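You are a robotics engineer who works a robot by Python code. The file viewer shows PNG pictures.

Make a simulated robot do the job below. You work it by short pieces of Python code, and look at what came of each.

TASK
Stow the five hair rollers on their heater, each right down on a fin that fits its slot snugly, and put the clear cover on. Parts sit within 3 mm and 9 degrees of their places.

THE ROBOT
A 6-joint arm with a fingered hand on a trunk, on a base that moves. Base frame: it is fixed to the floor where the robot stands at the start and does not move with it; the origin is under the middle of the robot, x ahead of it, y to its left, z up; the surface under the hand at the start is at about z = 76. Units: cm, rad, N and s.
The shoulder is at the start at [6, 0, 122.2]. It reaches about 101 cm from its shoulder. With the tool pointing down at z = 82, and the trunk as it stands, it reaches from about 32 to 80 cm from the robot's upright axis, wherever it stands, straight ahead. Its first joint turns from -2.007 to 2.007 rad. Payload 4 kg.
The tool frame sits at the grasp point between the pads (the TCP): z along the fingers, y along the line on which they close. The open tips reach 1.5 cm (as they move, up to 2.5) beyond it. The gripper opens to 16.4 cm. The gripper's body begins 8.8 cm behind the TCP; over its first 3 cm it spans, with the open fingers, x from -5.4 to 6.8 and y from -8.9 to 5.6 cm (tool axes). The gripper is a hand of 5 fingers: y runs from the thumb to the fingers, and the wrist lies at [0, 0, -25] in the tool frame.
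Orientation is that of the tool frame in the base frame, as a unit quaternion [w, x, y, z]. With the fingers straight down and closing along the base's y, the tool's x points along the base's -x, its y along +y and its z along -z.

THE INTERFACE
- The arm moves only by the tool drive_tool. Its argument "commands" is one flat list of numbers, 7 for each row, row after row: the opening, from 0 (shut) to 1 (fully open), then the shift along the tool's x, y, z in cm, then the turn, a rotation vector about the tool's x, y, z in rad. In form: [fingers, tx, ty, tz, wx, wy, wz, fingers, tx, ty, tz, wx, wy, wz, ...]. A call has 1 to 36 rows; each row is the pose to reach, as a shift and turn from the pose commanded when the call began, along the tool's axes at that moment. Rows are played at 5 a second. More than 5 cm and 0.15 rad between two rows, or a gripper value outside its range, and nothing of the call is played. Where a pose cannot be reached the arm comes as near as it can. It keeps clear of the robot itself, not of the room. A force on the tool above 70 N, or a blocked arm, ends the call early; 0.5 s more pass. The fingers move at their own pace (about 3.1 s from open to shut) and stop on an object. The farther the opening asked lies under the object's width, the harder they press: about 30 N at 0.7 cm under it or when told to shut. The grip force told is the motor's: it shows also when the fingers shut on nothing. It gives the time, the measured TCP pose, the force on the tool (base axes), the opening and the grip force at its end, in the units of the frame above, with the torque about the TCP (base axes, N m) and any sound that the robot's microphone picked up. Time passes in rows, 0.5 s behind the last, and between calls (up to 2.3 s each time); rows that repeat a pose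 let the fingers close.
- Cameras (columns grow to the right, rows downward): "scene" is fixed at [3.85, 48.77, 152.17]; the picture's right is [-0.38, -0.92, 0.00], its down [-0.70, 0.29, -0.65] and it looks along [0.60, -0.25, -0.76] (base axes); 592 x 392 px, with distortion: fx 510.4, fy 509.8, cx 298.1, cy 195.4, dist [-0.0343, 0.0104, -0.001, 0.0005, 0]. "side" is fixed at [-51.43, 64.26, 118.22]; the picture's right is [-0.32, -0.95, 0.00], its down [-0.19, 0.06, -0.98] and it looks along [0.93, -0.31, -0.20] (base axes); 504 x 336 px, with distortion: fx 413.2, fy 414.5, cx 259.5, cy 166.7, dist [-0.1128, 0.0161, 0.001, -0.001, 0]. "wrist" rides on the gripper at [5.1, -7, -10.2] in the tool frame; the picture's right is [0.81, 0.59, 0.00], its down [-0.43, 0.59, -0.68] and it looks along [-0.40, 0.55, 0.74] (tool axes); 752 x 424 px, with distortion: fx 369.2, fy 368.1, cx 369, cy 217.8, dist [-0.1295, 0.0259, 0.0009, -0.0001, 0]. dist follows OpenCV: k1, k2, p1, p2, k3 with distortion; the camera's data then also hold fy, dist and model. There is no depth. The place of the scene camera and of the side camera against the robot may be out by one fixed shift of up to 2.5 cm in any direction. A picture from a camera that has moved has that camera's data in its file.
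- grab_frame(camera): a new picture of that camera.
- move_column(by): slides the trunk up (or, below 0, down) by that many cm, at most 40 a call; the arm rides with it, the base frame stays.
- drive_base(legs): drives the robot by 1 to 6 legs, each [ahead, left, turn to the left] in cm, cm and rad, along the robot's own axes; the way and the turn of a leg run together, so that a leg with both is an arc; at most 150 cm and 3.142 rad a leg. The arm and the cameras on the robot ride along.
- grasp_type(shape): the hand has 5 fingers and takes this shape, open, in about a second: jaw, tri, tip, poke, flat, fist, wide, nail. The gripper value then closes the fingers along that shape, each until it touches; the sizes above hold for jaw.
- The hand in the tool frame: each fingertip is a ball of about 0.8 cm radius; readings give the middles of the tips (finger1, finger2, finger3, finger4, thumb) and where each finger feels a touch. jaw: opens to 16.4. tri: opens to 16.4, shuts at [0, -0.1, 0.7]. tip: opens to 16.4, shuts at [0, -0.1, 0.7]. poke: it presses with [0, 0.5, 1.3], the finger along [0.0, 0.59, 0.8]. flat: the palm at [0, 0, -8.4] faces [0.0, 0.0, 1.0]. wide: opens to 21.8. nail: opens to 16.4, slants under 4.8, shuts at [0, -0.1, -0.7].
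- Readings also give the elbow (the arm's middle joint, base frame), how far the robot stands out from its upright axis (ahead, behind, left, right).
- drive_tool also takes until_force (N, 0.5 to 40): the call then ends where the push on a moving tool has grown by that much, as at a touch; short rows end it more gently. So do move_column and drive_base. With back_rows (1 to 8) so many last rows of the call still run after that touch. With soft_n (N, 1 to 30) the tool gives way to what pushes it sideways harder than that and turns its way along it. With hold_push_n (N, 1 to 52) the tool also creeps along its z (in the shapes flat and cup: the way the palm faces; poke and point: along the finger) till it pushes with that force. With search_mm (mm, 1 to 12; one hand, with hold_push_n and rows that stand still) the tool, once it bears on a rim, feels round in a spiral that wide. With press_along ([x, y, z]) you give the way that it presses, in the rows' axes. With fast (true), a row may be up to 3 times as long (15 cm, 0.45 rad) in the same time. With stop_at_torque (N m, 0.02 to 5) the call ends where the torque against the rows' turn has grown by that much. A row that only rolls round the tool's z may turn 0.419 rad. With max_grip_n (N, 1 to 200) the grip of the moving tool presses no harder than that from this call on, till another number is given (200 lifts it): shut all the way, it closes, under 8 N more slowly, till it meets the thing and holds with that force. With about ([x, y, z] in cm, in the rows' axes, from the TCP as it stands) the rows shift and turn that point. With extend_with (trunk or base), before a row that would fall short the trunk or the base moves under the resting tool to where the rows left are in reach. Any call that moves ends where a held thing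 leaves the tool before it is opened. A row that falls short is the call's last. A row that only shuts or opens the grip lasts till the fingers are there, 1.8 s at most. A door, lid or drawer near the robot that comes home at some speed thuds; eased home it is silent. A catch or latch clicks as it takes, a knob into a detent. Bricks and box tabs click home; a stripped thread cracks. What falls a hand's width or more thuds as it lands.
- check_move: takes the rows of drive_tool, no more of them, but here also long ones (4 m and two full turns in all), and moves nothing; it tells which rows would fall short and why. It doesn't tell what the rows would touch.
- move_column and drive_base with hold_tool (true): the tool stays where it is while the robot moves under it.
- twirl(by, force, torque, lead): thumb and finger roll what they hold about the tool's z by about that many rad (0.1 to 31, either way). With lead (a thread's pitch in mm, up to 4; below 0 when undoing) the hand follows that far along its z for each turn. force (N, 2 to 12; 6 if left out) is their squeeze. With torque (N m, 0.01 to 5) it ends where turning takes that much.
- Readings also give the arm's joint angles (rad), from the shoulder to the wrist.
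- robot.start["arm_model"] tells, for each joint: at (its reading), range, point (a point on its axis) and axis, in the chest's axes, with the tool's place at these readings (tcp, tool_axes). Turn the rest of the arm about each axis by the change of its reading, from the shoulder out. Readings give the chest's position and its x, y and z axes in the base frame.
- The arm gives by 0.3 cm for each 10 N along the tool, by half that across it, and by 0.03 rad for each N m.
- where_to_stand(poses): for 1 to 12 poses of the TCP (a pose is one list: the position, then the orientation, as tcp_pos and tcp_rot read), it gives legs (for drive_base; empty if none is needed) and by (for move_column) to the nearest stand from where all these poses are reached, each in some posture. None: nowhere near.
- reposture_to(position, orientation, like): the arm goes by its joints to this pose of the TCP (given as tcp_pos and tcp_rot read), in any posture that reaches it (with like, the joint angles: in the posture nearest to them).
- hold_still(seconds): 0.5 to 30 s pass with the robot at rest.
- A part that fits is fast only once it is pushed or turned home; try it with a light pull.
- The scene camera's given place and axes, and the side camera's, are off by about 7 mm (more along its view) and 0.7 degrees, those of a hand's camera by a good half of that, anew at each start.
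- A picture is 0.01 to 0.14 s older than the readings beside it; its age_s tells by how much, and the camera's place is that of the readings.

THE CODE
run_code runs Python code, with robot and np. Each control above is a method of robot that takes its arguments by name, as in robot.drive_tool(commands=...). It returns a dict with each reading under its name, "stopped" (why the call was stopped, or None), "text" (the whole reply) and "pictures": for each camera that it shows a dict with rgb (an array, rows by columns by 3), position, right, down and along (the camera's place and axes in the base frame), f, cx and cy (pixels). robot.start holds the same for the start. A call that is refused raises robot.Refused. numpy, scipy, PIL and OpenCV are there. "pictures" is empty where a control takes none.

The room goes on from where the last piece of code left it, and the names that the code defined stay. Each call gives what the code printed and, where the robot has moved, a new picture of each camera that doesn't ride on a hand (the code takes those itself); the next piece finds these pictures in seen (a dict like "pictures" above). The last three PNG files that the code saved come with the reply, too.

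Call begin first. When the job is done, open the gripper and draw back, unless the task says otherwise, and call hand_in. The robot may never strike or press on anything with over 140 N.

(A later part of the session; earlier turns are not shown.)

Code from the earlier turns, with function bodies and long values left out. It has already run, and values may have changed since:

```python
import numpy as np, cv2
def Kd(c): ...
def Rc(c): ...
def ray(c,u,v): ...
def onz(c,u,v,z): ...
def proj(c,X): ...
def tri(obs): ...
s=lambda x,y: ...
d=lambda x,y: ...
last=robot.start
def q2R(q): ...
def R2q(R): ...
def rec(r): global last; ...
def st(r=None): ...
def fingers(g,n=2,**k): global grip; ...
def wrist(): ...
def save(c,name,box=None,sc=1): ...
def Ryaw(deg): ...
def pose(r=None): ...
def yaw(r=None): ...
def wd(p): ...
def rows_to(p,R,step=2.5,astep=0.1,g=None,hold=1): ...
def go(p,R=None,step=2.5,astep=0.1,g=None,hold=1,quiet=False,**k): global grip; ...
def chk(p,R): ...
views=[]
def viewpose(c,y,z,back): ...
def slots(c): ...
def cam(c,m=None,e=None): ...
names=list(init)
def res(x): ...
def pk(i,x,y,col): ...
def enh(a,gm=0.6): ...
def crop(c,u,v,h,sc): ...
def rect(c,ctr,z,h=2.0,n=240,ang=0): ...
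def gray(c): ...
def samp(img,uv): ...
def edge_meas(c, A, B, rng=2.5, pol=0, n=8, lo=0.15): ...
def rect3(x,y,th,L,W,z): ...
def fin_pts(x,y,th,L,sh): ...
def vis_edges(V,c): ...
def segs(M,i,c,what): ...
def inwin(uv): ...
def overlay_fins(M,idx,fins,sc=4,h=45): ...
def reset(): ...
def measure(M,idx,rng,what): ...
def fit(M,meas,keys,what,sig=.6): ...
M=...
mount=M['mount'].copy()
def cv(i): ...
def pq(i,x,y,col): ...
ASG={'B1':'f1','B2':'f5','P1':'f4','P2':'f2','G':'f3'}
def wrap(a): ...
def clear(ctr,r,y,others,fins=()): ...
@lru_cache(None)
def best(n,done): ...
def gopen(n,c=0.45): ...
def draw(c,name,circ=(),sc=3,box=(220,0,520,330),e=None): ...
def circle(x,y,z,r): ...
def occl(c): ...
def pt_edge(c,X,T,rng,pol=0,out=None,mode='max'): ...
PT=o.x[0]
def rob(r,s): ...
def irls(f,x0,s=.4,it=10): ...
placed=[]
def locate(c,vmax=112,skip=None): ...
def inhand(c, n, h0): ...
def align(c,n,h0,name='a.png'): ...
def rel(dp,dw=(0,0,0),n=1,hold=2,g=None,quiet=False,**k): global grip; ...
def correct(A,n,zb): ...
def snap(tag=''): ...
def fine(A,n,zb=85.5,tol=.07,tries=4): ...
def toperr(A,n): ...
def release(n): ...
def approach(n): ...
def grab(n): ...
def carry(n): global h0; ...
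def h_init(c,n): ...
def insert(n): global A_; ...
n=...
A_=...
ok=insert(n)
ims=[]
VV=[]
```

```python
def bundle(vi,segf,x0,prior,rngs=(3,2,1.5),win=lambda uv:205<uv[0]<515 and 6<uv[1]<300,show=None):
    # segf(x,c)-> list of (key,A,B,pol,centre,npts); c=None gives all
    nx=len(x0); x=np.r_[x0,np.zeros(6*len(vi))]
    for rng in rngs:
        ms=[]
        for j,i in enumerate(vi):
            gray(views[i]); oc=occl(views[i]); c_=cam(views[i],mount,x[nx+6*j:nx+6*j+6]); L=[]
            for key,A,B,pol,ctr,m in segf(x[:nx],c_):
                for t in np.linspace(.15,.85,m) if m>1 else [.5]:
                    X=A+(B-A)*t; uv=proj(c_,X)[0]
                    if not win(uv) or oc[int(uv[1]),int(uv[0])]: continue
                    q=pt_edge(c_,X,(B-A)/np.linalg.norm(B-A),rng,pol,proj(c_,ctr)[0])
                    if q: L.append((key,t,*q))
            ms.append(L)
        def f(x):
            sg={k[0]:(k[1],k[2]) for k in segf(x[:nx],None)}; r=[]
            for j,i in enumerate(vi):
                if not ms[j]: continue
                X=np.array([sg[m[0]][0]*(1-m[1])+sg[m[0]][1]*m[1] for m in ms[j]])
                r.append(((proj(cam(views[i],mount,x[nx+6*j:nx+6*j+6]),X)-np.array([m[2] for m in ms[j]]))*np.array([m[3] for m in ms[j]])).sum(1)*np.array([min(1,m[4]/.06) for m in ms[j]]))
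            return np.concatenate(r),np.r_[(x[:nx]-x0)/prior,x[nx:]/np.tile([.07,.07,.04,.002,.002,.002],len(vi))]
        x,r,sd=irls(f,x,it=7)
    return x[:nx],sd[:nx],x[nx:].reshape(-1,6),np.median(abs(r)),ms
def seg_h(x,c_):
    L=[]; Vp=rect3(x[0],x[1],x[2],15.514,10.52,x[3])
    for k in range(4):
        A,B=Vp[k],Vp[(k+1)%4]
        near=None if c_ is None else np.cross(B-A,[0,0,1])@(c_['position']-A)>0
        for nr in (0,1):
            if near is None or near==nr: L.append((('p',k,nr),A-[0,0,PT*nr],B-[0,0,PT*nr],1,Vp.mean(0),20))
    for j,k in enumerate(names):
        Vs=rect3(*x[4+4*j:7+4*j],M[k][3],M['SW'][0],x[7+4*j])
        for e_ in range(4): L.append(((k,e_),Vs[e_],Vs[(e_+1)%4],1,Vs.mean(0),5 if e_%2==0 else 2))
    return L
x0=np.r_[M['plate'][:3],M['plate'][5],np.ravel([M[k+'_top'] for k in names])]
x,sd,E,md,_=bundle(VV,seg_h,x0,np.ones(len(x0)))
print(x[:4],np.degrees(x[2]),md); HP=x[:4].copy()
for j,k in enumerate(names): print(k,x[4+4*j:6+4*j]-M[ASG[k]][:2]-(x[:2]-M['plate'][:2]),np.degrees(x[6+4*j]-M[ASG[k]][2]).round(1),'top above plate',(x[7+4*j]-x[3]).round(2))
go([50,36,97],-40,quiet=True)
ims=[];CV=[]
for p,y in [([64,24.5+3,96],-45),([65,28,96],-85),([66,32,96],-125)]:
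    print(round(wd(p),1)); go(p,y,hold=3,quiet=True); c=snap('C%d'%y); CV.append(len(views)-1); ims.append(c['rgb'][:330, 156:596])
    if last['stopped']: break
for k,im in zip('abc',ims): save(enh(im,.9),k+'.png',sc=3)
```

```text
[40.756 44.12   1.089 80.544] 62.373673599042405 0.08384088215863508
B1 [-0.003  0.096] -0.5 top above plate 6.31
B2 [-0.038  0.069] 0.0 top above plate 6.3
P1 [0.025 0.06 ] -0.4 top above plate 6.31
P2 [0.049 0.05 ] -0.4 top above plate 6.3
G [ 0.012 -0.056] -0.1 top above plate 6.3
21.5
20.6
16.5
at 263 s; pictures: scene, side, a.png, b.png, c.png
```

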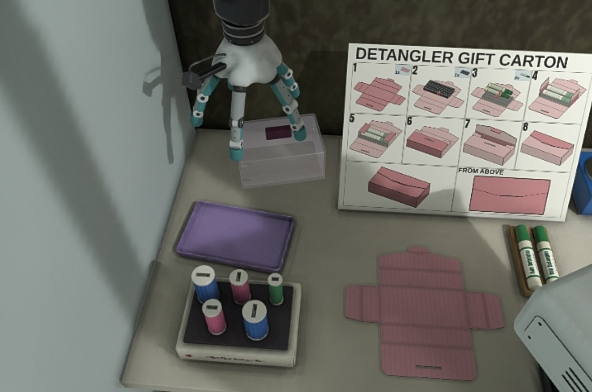

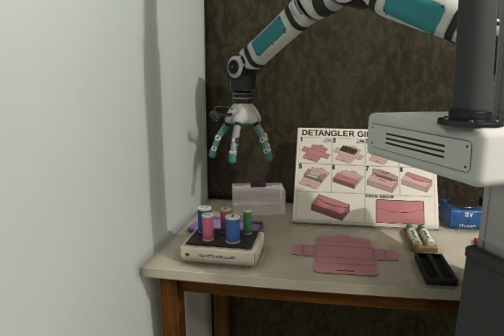

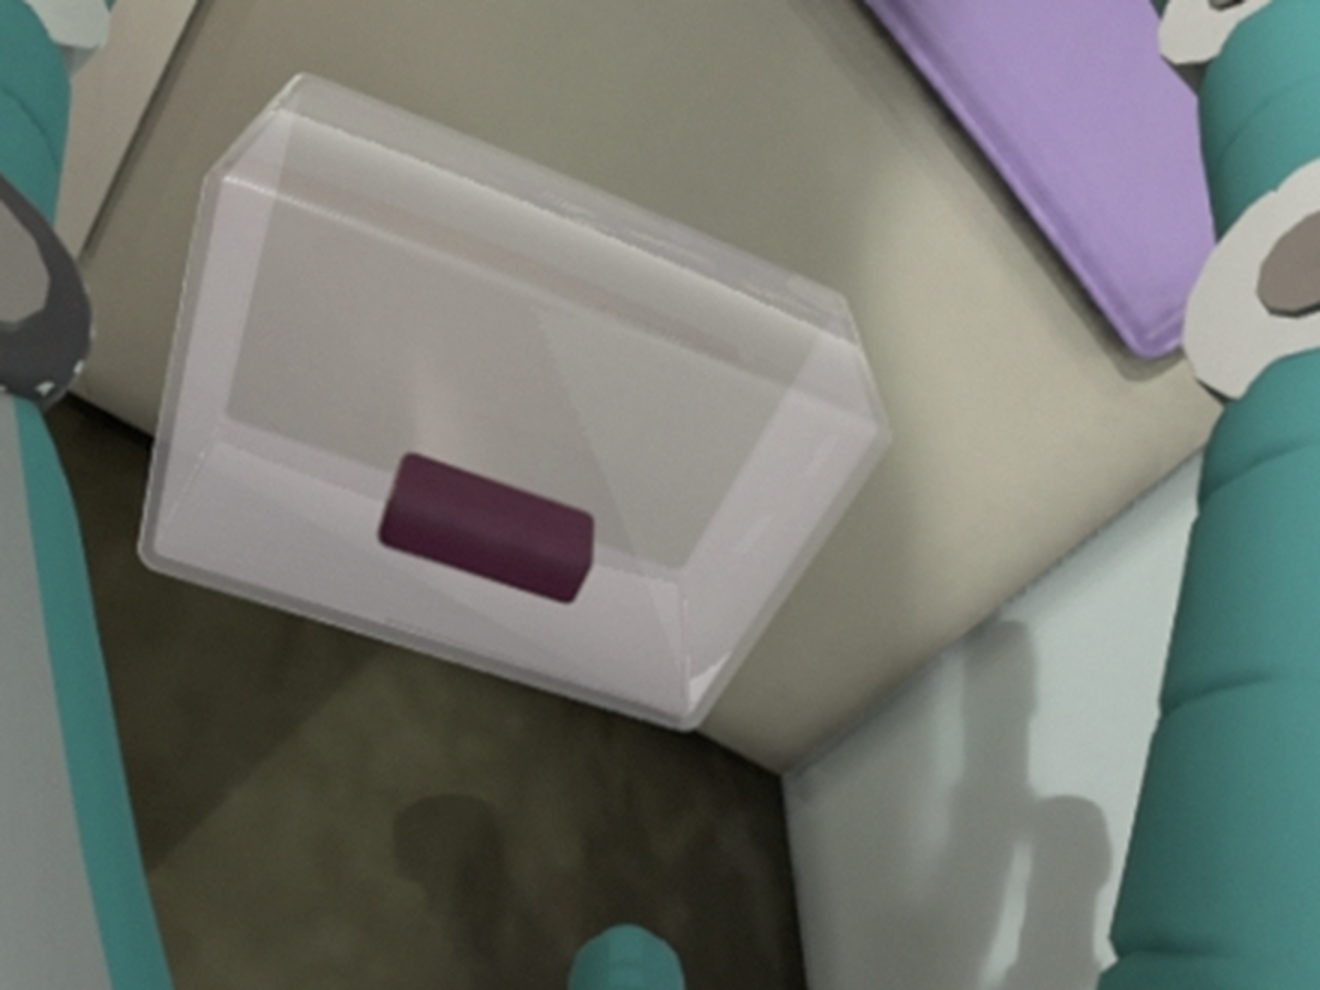

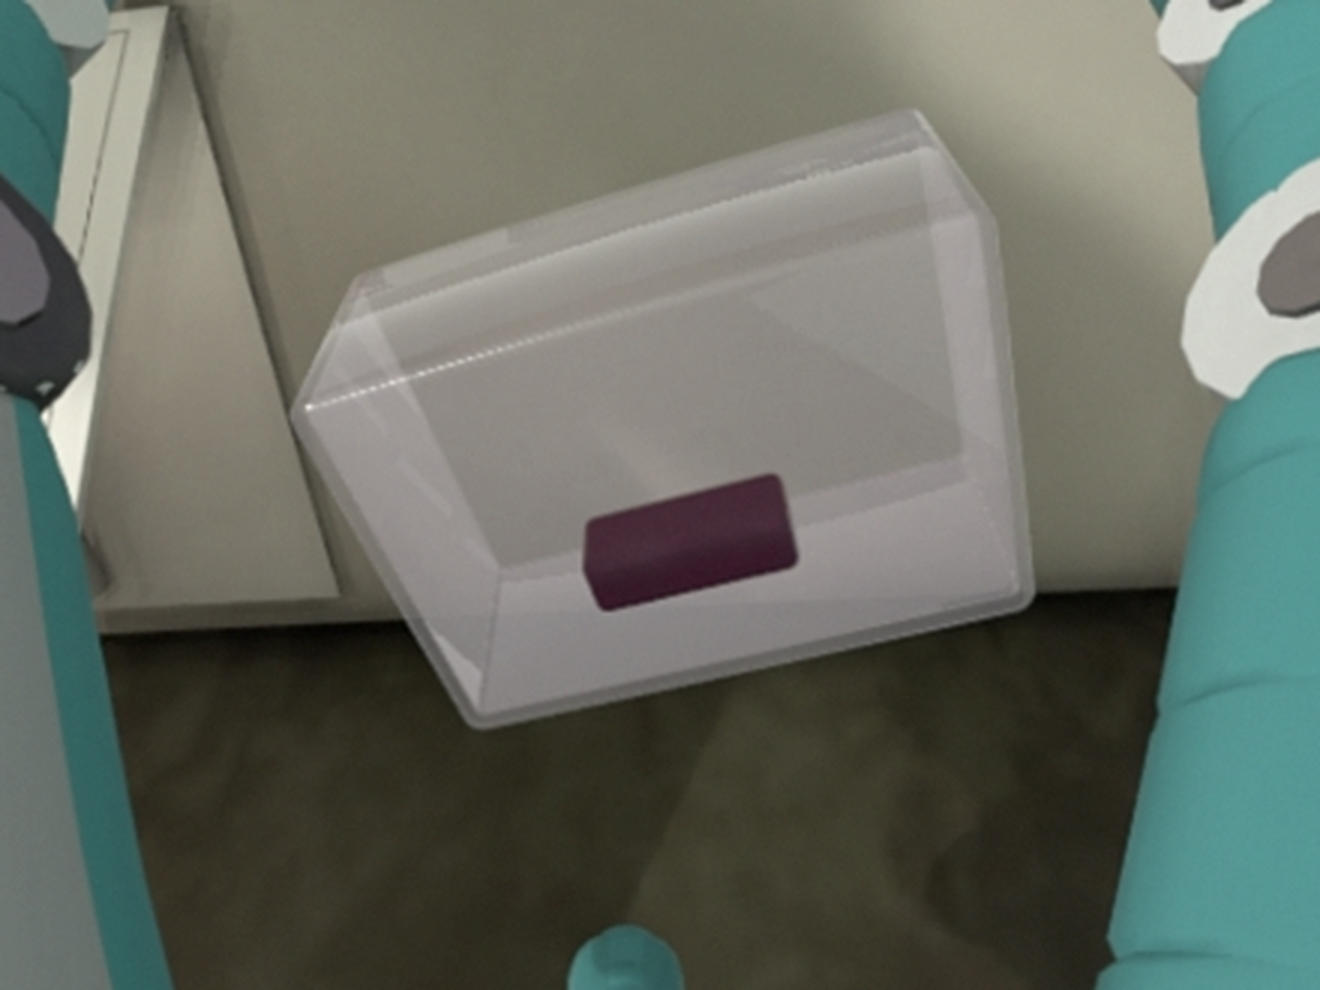

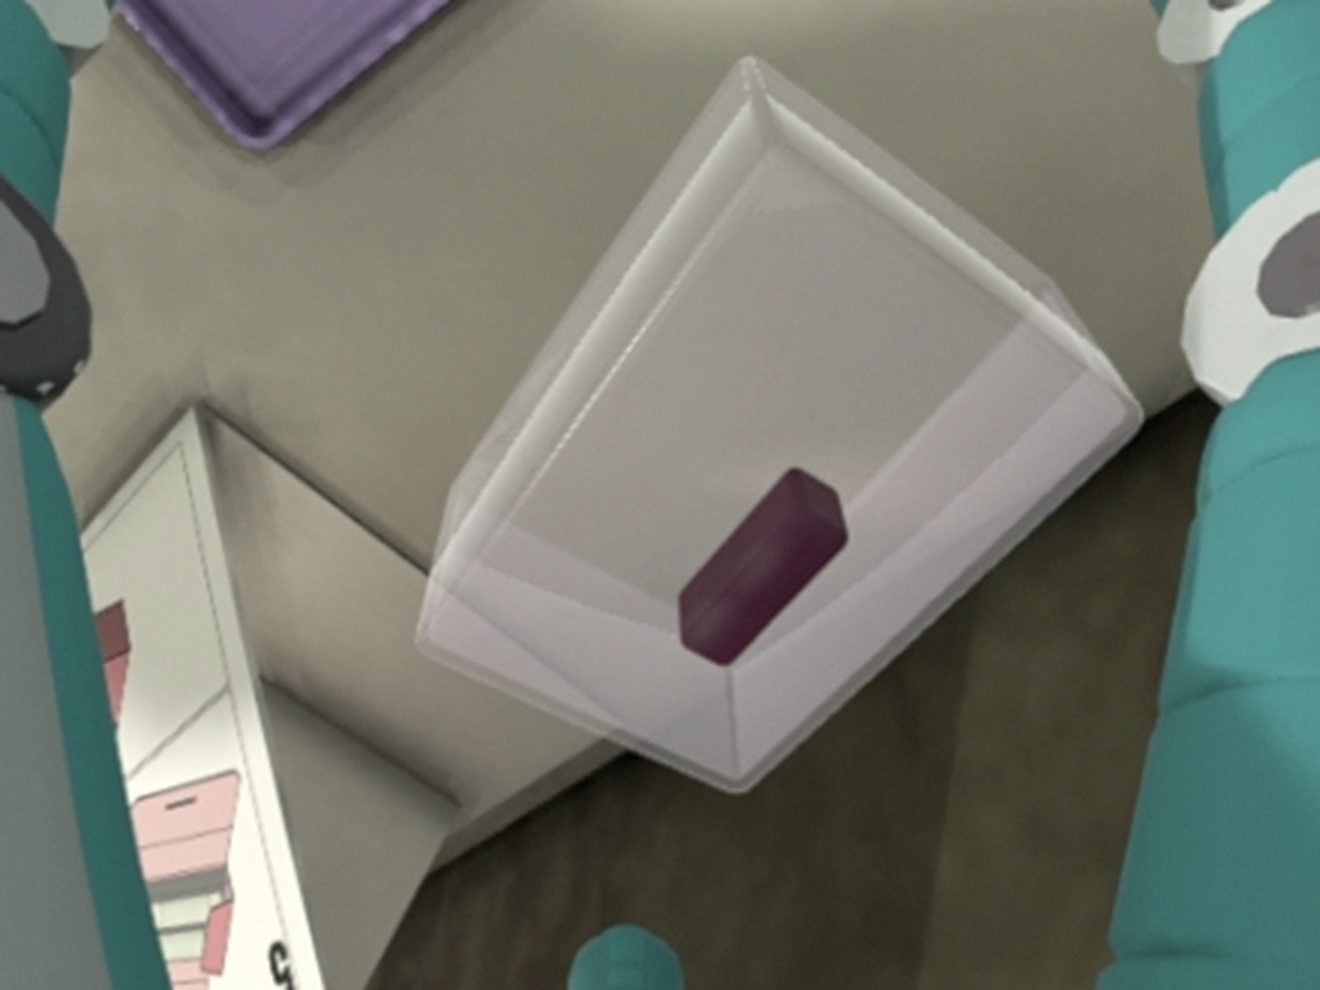

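```python
def pc(j,x,y): return (cam(views[CV[j]],mount),156+(x+.5)/3-.5,(y+.5)/3-.5)
C={'FRb':[pc(0,300,70),pc(1,356,276),pc(2,450,490)],'FLb':[pc(0,843,295),pc(1,919,107),pc(2,748,53)],'BLt':[pc(0,693,735),pc(1,1037,607),pc(2,1148,417)],'BRt':[pc(0,137,565),pc(1,474,733),pc(2,738,797)],'FRt':[pc(0,203,177),pc(1,290,412),pc(2,413,645)],
'kFRb':[pc(0,405,450),pc(1,585,520),pc(2,678,597)],'kFLb':[pc(0,595,514),pc(1,780,472),pc(2,795,464)],'kBRt':[pc(0,376,543),pc(1,602,614),pc(2,724,668)],'kBLt':[pc(0,572,606),pc(1,801,565),pc(2,851,538)]}
for k in C: print(k,*tri(C[k]))
def box_sil(V,c_,tag,pol):
    F=[(0,1,2,3)]+[(i+4,(i+1)%4+4,(i+1)%4,i) for i in range(4)]+[(7,6,5,4)]
    cnt={}
    for f in F:
        vis=True if c_ is None else np.cross(V[f[1]]-V[f[0]],V[f[2]]-V[f[1]])@(c_['position']-V[f[0]])>0
        if vis:
            for k in range(4): e=tuple(sorted((f[k],f[(k+1)%4]))); cnt[e]=cnt.get(e,0)+1
    return [((tag,e),V[e[0]],V[e[1]],pol,V.mean(0),int(3+np.linalg.norm(V[e[0]]-V[e[1]]))) for e in cnt if c_ is None or cnt[e]==1]
def cov_V(x): return np.vstack([rect3(*x[:5],x[5]),rect3(*x[:5],x[6])]),np.vstack([rect3(x[7],x[8],x[2],x[9],x[10],x[11]),rect3(x[7],x[8],x[2],x[9],x[10],x[5])])
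def seg_c(x,c_):
    a,b=cov_V(x); return box_sil(a,c_,'c',0)+box_sil(b,c_,'k',1)
pts={k:tri(C[k])[0] for k in C}
ctr=(pts['FRt']+pts['BLt'])/2; kc=(pts['kFRb']+pts['kBLt'])/2
x0=np.array([ctr[0],ctr[1],np.radians(75.5),np.linalg.norm(pts['BLt']-pts['BRt']),np.linalg.norm(pts['FRt']-pts['BRt']),ctr[2],76,kc[0],kc[1],4.8,1.3,pts['kBLt'][2]])
vi=CV+[11,10]
xc,sd,E,md,ms=bundle(vi,seg_c,x0,np.r_[np.ones(6),.1,np.ones(5)],rngs=(5,4,3,2,1.5),win=lambda uv:195<uv[0]<540 and 6<uv[1]<290)
print(xc,np.degrees(xc[2]),md); print(sd); print(E)
def wire(c,Vs,e=None,box=(156,0,596,330),sc=2):
    c_=cam(c,mount,e); im=cv2.resize(enh(c['rgb'],.9)[box[1]:box[3],box[0]:box[2]],None,fx=sc,fy=sc,interpolation=cv2.INTER_CUBIC)
    for V in Vs:
        Ed=[(i,(i+1)%4) for i in range(4)]+([(i+4,(i+1)%4+4) for i in range(4)]+[(i,i+4) for i in range(4)] if len(V)==8 else [])
        for a,b in Ed:
            for q in (proj(c_,V[a]+(V[b]-V[a])*np.linspace(0,1,int(3+2*np.linalg.norm(V[a]-V[b])))[:,None])-[box[0],box[1]]+.5)*sc-.5: cv2.circle(im,(int(round(q[0])),int(round(q[1]))),1,(255,0,0) if len(V)==8 else (0,255,0),-1)
    return im
save(np.hstack([wire(views[i],cov_V(xc),E[j]) for j,i in enumerate(CV[1:],1)]),'a.png')
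```

```text
FRb [64.445 18.624 75.284] [array([0.1, 0.6]), array([-0.6, -0.9]), array([0.4, 0.4])]
FLb [68.382 34.585 75.257] [array([0. , 0.9]), array([-1. , -0.8]), array([ 0.3, -0.2])]
BLt [79.285 31.988 83.396] [array([ 0.5, -0.2]), array([-0.6, -0.9]), array([1. , 1.3])]
BRt [75.436 15.935 83.347] [array([0.3, 0.4]), array([-0.6, -1.3]), array([0.6, 0.8])]
FRt [64.507 18.517 83.062] [array([ 1.5, -1.7]), array([-0.5, -0.3]), array([1.3, 1.5])]
kFRb [70.632 23.011 83.409] [array([-0.1,  0.4]), array([-0.1, -0.7]), array([0.2, 0.3])]
kFLb [71.799 27.841 83.412] [array([-0.1,  0.8]), array([-0.5, -1.1]), array([0.3, 0.3])]
kBRt [71.983 22.708 85.442] [array([0.1, 0.3]), array([-0.3, -1.3]), array([0.6, 0.9])]
kBLt [73.142 27.535 85.442] [array([0.1, 0.2]), array([-0.2, -0.8]), array([0.4, 0.6])]
[71.633 25.395  1.332 16.174 11.102 83.869 75.946 71.641 25.385  4.807  1.347 85.882] 76.31321742023884 0.0986189623539557
[0.059 0.046 0.002 0.047 0.04  0.063 0.074 0.059 0.046 0.021 0.03  0.066]
[[ 0.103  0.107  0.006  0.001 -0.001  0.002]
 [-0.007  0.004  0.007  0.     0.    -0.001]
 [-0.026 -0.152  0.026 -0.003 -0.001 -0.001]
 [-0.04   0.038 -0.024  0.001  0.001  0.   ]
 [-0.027  0.002 -0.008  0.     0.001 -0.   ]]
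at 263 s; pictures: a.png
```

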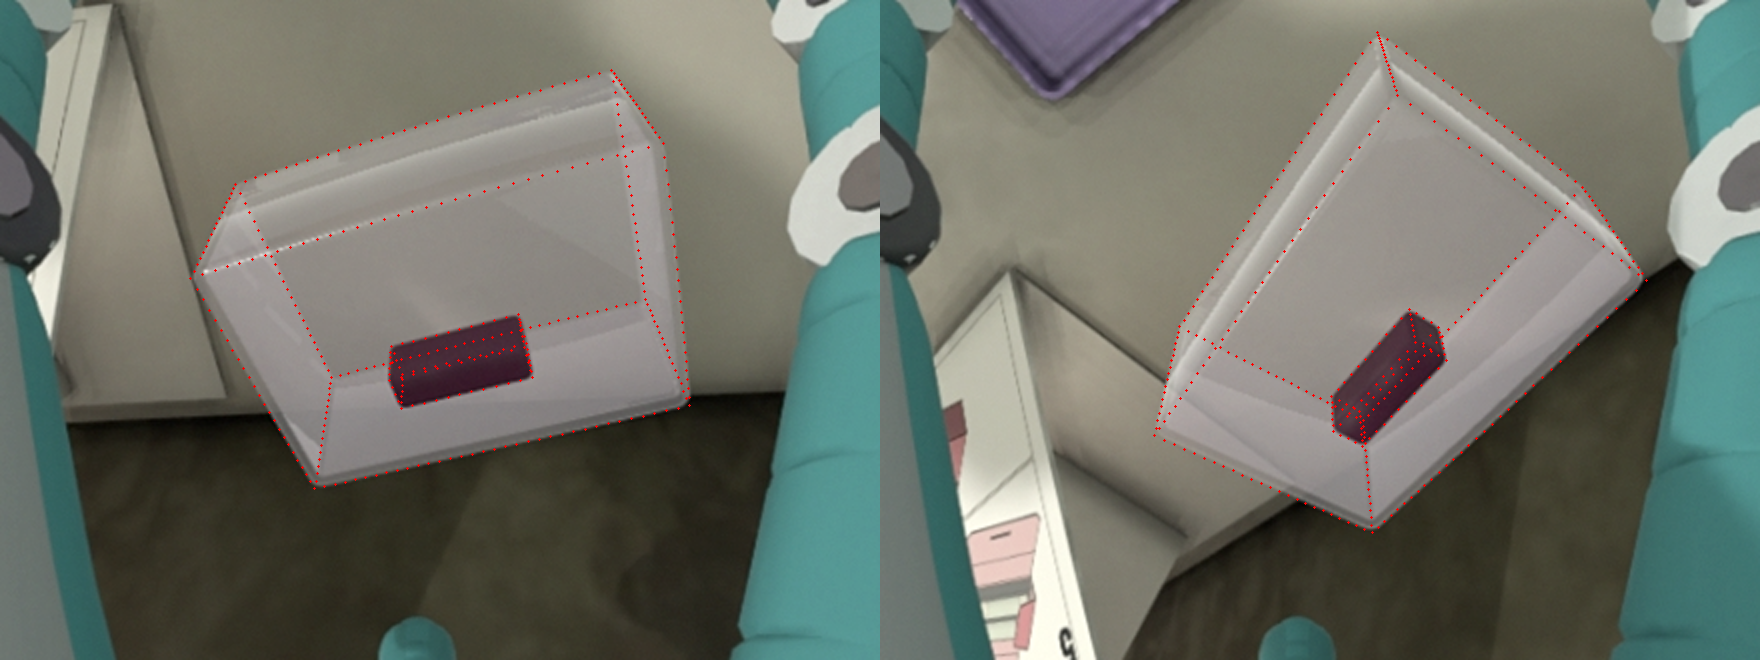

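```python
yc=np.degrees(xc[2])-180; K=(xc[:2]+xc[7:9])/2
print(chk([*K,85.7],yc))
fingers(0.37,6)
go([*K,92],yc,hold=3,until_force=4); c=snap('Cpre'); i1=len(views)-1
go([*K,88.5],yc,step=1,hold=3,until_force=3); c=snap('Cpre2'); i2=len(views)-1
print(c['tcp'][0],K)
save(wire(views[i1],cov_V(xc),box=(0,0,752,424)),'a.png'); save(wire(c,cov_V(xc),box=(0,0,752,424)),'b.png')
```

```text
every row is in reach
fingertips at the last pose, as now bent (base frame): [[70.8, 34.3, 85.2], [79.9, 28.7, 85.3], [77.3, 18.4, 85.2], [66.7, 17.6, 85.2], [62.8, 27.4, 85.2]]
t 271.2 pos [71.45, 25.46, 91.82] rot [0.0, 0.787, 0.617, 0.001] F [-1.2, 0.5, -0.7] T [-0.01, 0.0, -0.03] gap 6.03 gf 0.1 stop None
t 273.3 pos [71.7, 25.21, 88.75] rot [0.0, 0.787, 0.617, 0.001] F [-0.2, -0.7, -0.6] T [0.0, -0.02, -0.02] gap 6.03 gf 0.0 stop None
[71.791 25.24  88.77 ] [71.637 25.39 ]
at 273 s; pictures: scene, side, a.png, b.png
```

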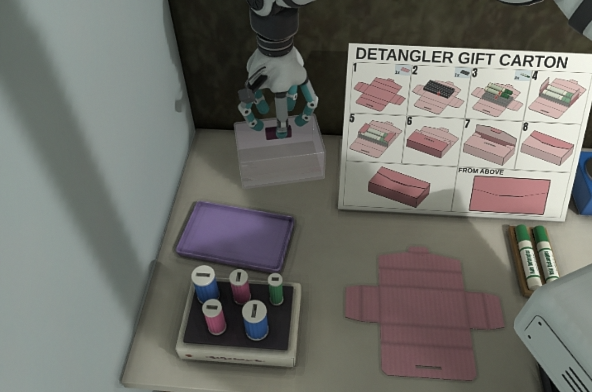

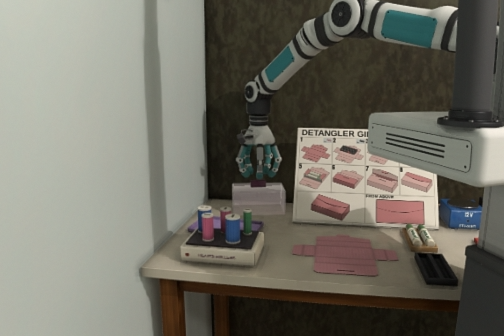

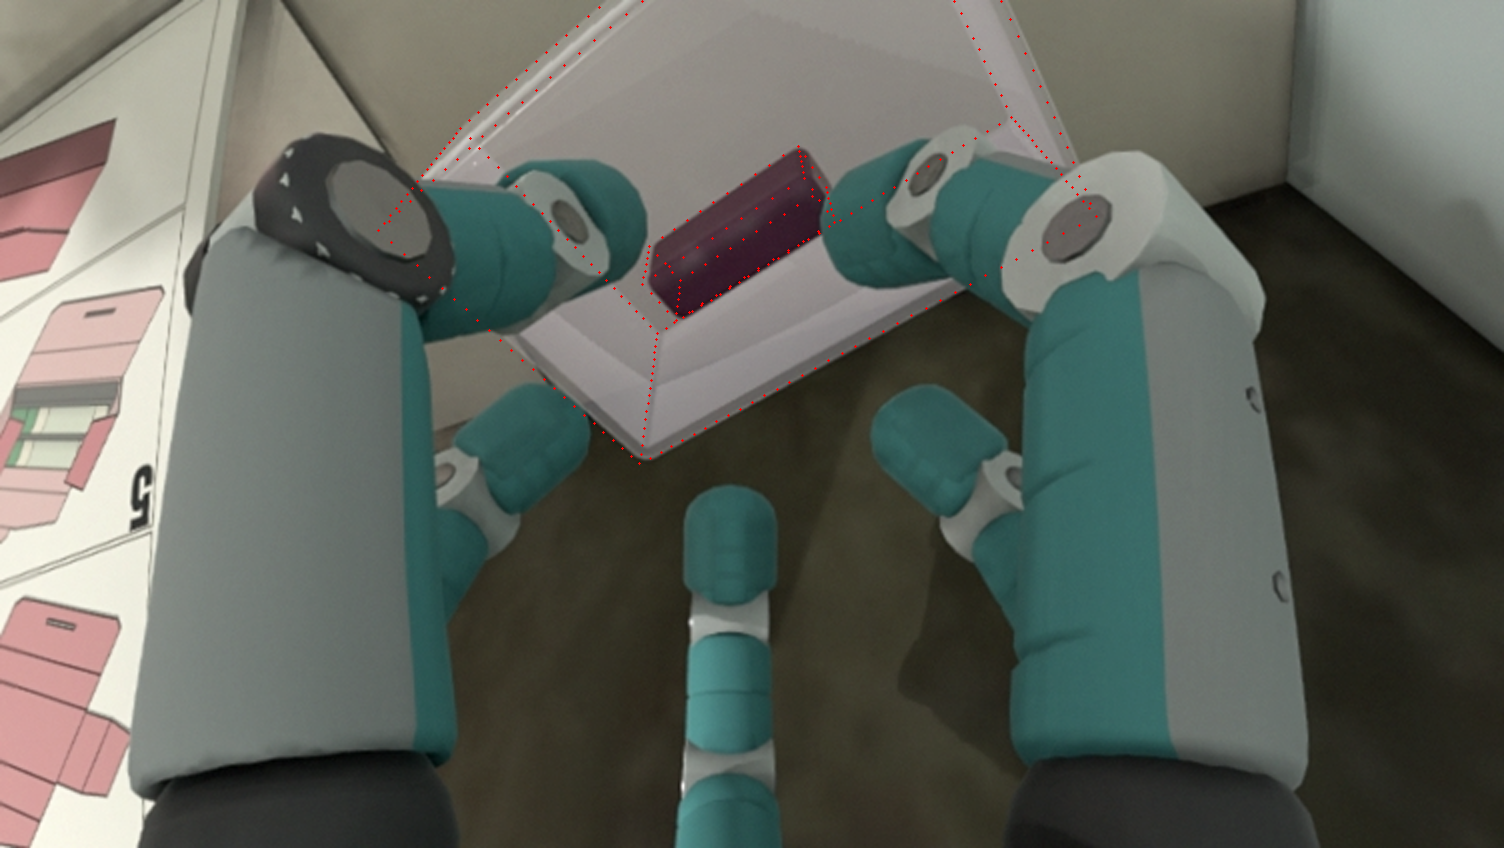

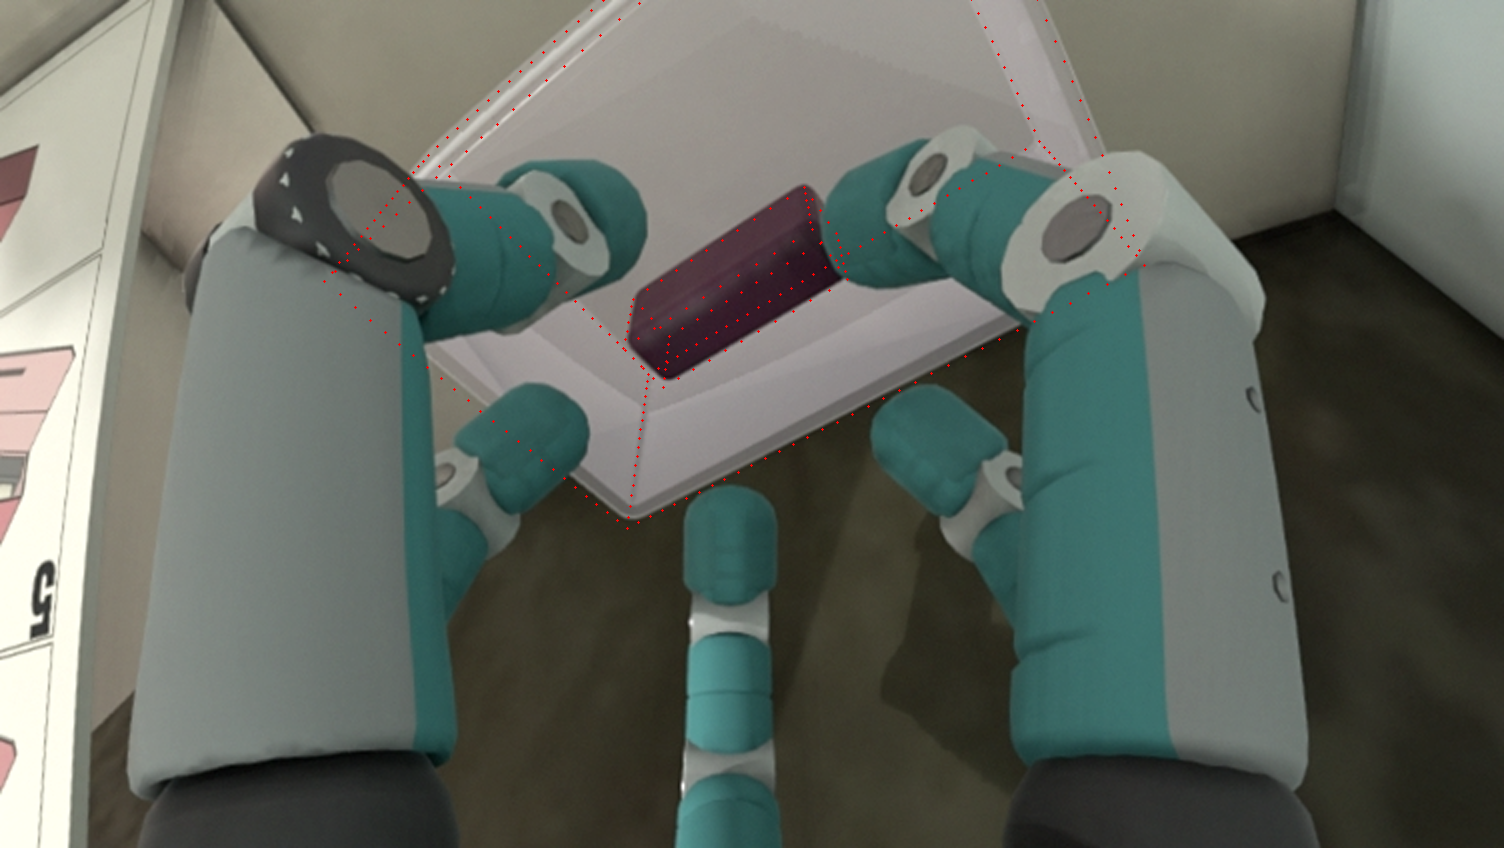

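```python
p=(pose()[0]+c['tcp'][0])/2
r=rel(np.r_[K,85.75]-p,n=7,hold=2,until_force=3); c=snap('Cpre3'); i3=len(views)-1
if not r['stopped']:
    r=fingers(0,10,max_grip_n=15); print(r['text'])
c=snap('Cgrip'); i4=len(views)-1
save(wire(views[i3],cov_V(xc),box=(0,0,752,424)),'a.png'); save(wire(c,cov_V(xc),box=(0,0,752,424)),'b.png')
```

```text
t 275.3 pos [71.42, 25.31, 85.69] rot [0.0, 0.787, 0.617, 0.001] F [-0.2, 0.0, 0.1] T [-0.01, 0.03, 0.03] gap 6.03 gf 0.1 stop None
clock: 279.8
tcp_pos: [71.43, 25.31, 85.65]
tcp_rot: [0.0, 0.787, 0.617, 0.002]
ft_force: [-0.1, -0.1, 0.4]
mean force: [-0.06, 0.03, -0.05]
ft_torque: [0.0, -0.02, -0.03]
finger_gap: 2.35
finger_force: 15.3
shape: jaw
fingertips: [[3.14, -1.04, 0.55], [0.76, 1.33, 0.57], [-0.92, 1.38, 0.55], [-2.82, -0.99, 0.57], [-0.02, -1.31, 0.59]]
touch: [[2.71, -0.82, 0.64], [0.81, 0.78, 0.6], [-0.94, 0.77, 0.62], [-2.32, -0.91, 0.62], [-0.01, -0.79, 0.6]]
joint angles: [-0.367, 1.216, 0.0, 0.962, 0.002, 0.96, 0.609]
elbow: [37.99, 12.54, 130.78]
joints allow a turn about the tool's z of: [2.269, -3.491]
trunk travel left (down, up): [-75.0, 24.0]
robot x, y, heading: [-0.48, 0.07, 0.003]
stands out: [77.4, 33.0, 34.4, 31.0]
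chest position: [0.31, 0.17, 122.13]
chest axes: [[1.0, 0.0, -0.0024], [0.0, 1.0, -0.0019], [0.0024, 0.0019, 1.0]]
at 280 s; pictures: scene, side, a.png, b.png
```

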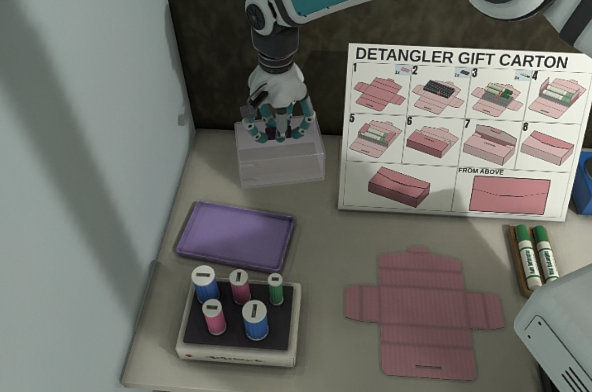

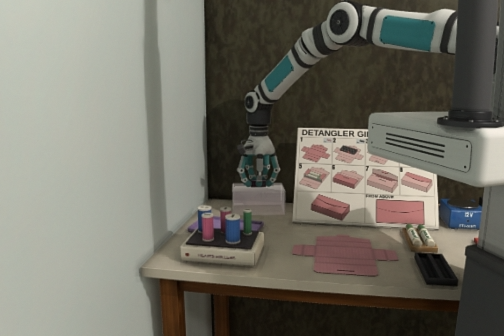

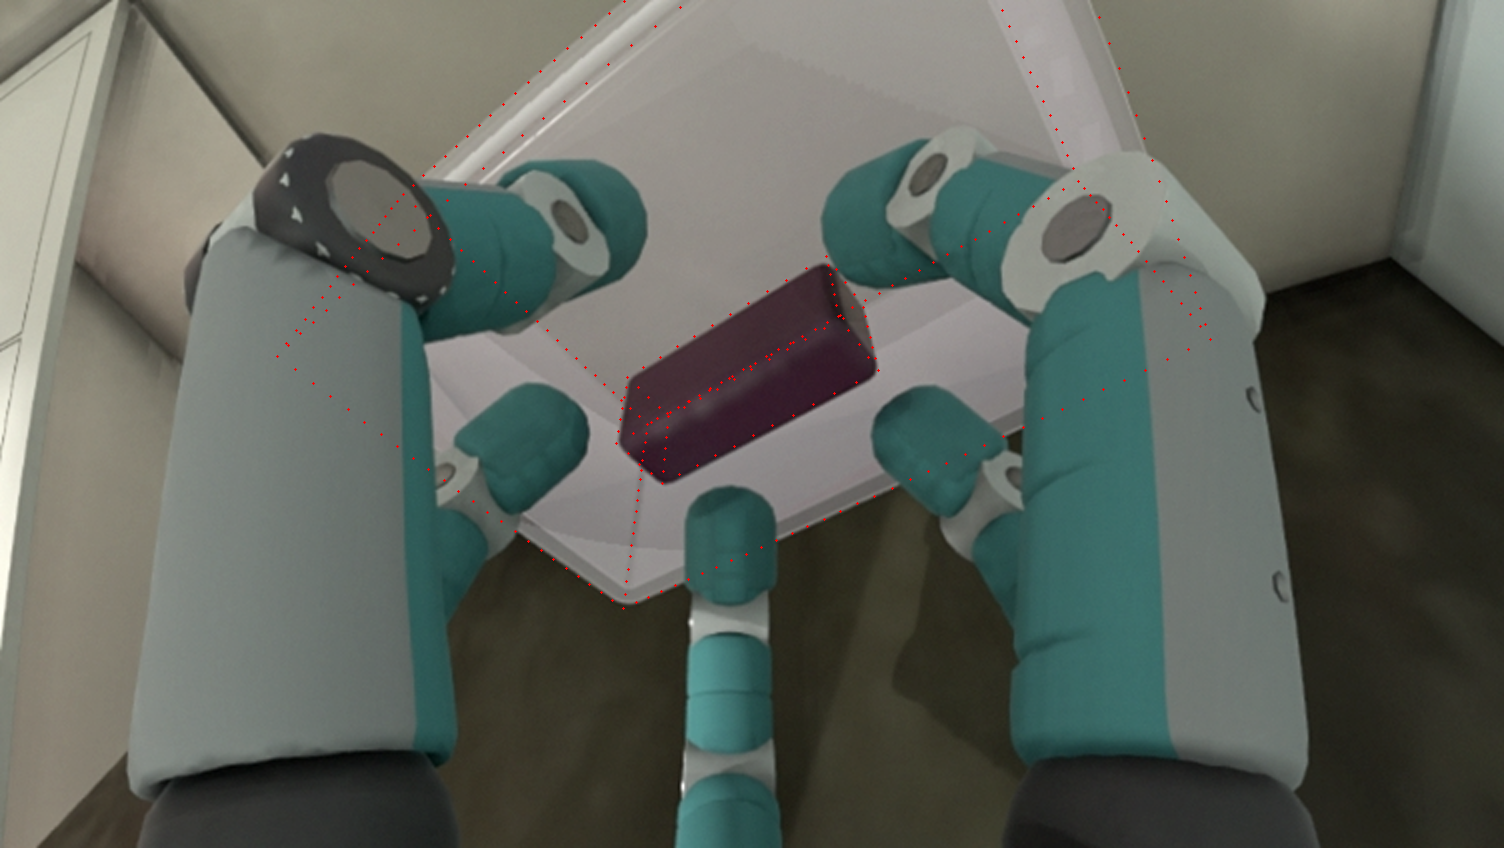

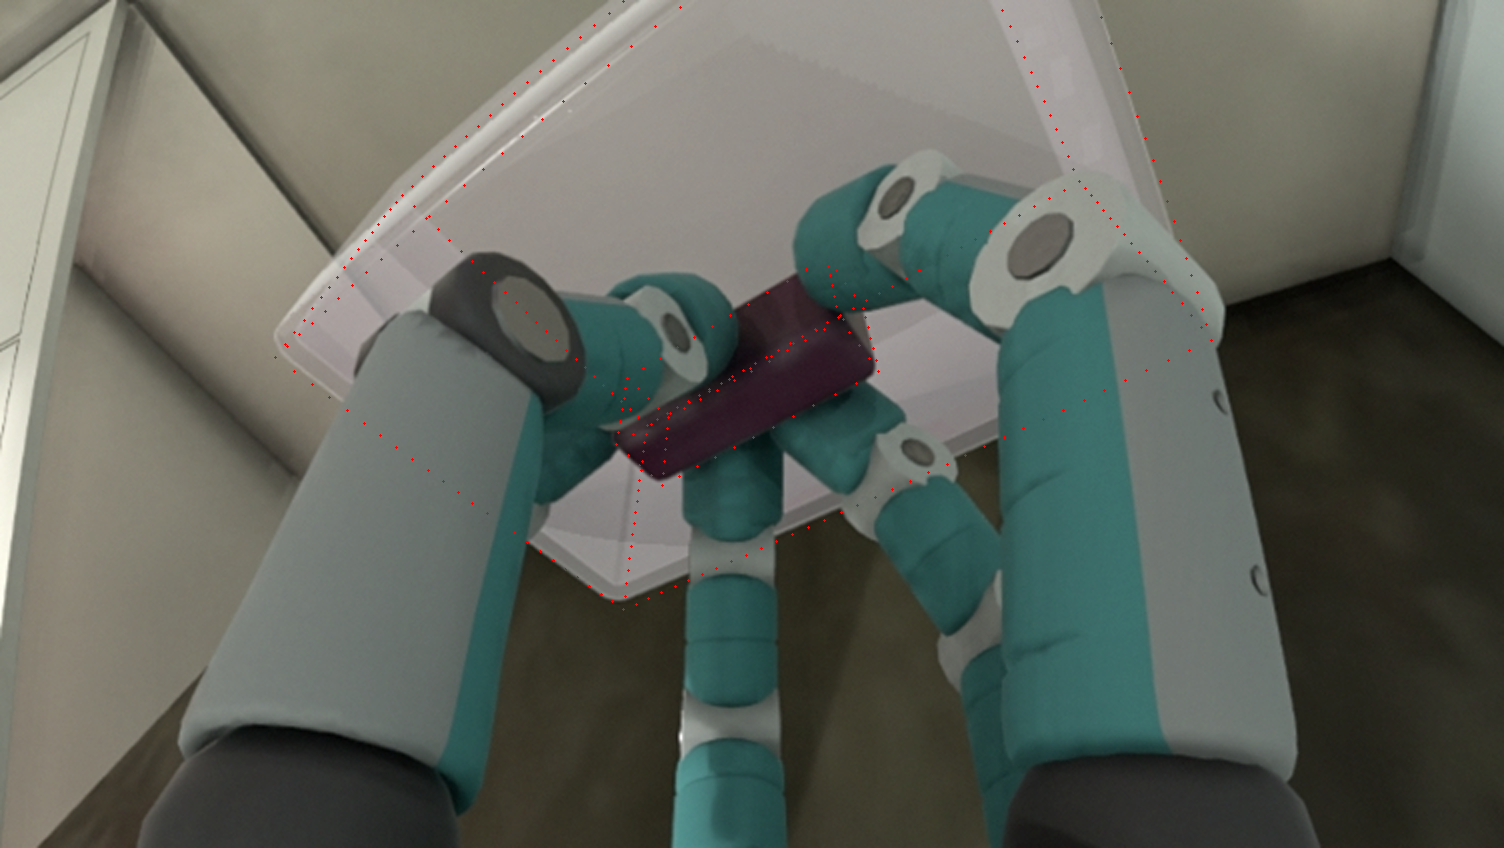

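```python
cg=c
r=rel([0,0,2.5],n=6,hold=3); print(r.get('mean force'),r.get('touch')); c=snap('Clift'); save(c,'b.png',sc=2)
if not r['stopped']:
    r=go([*(K+[-2,2]),99.5],yc,step=1.2,hold=0)
    yh=np.degrees(HP[2])-180
    if not r['stopped']:
        r=go([*HP[:2],99.5],yh,step=1.6,hold=3); print(r.get('touch'))
        c=snap('Chover'); save(c,'a.png',sc=2)
```

```text
t 281.7 pos [71.68, 25.44, 88.29] rot [0.0, 0.787, 0.617, 0.001] F [0.1, -0.2, -1.4] T [-0.01, 0.0, -0.02] gap 2.34 gf 15.1 stop None
[-0.07, 0.29, -1.55] [[2.71, -0.82, 0.56], [0.94, 0.77, 0.51], [-0.9, 0.8, 0.59], [-2.33, -0.89, 0.56], [0.02, -0.85, 0.58]]
t 284.2 pos [69.3, 27.36, 99.4] rot [0.002, 0.785, 0.62, -0.004] F [0.2, 0.2, -1.5] T [0.0, -0.02, -0.03] gap 2.34 gf 14.3 stop None
t 289.5 pos [41.05, 44.15, 99.66] rot [0.0, 0.856, 0.518, 0.001] F [0.7, -0.2, -1.8] T [-0.05, 0.05, 0.04] gap 2.29 gf 15.1 stop None
[[2.71, -0.87, 0.63], [0.92, 0.81, 0.68], [-1.0, 0.75, 0.57], [-2.32, -0.89, 0.58], [0.03, -0.79, 0.63]]
at 289 s; pictures: scene, side, b.png, a.png
```

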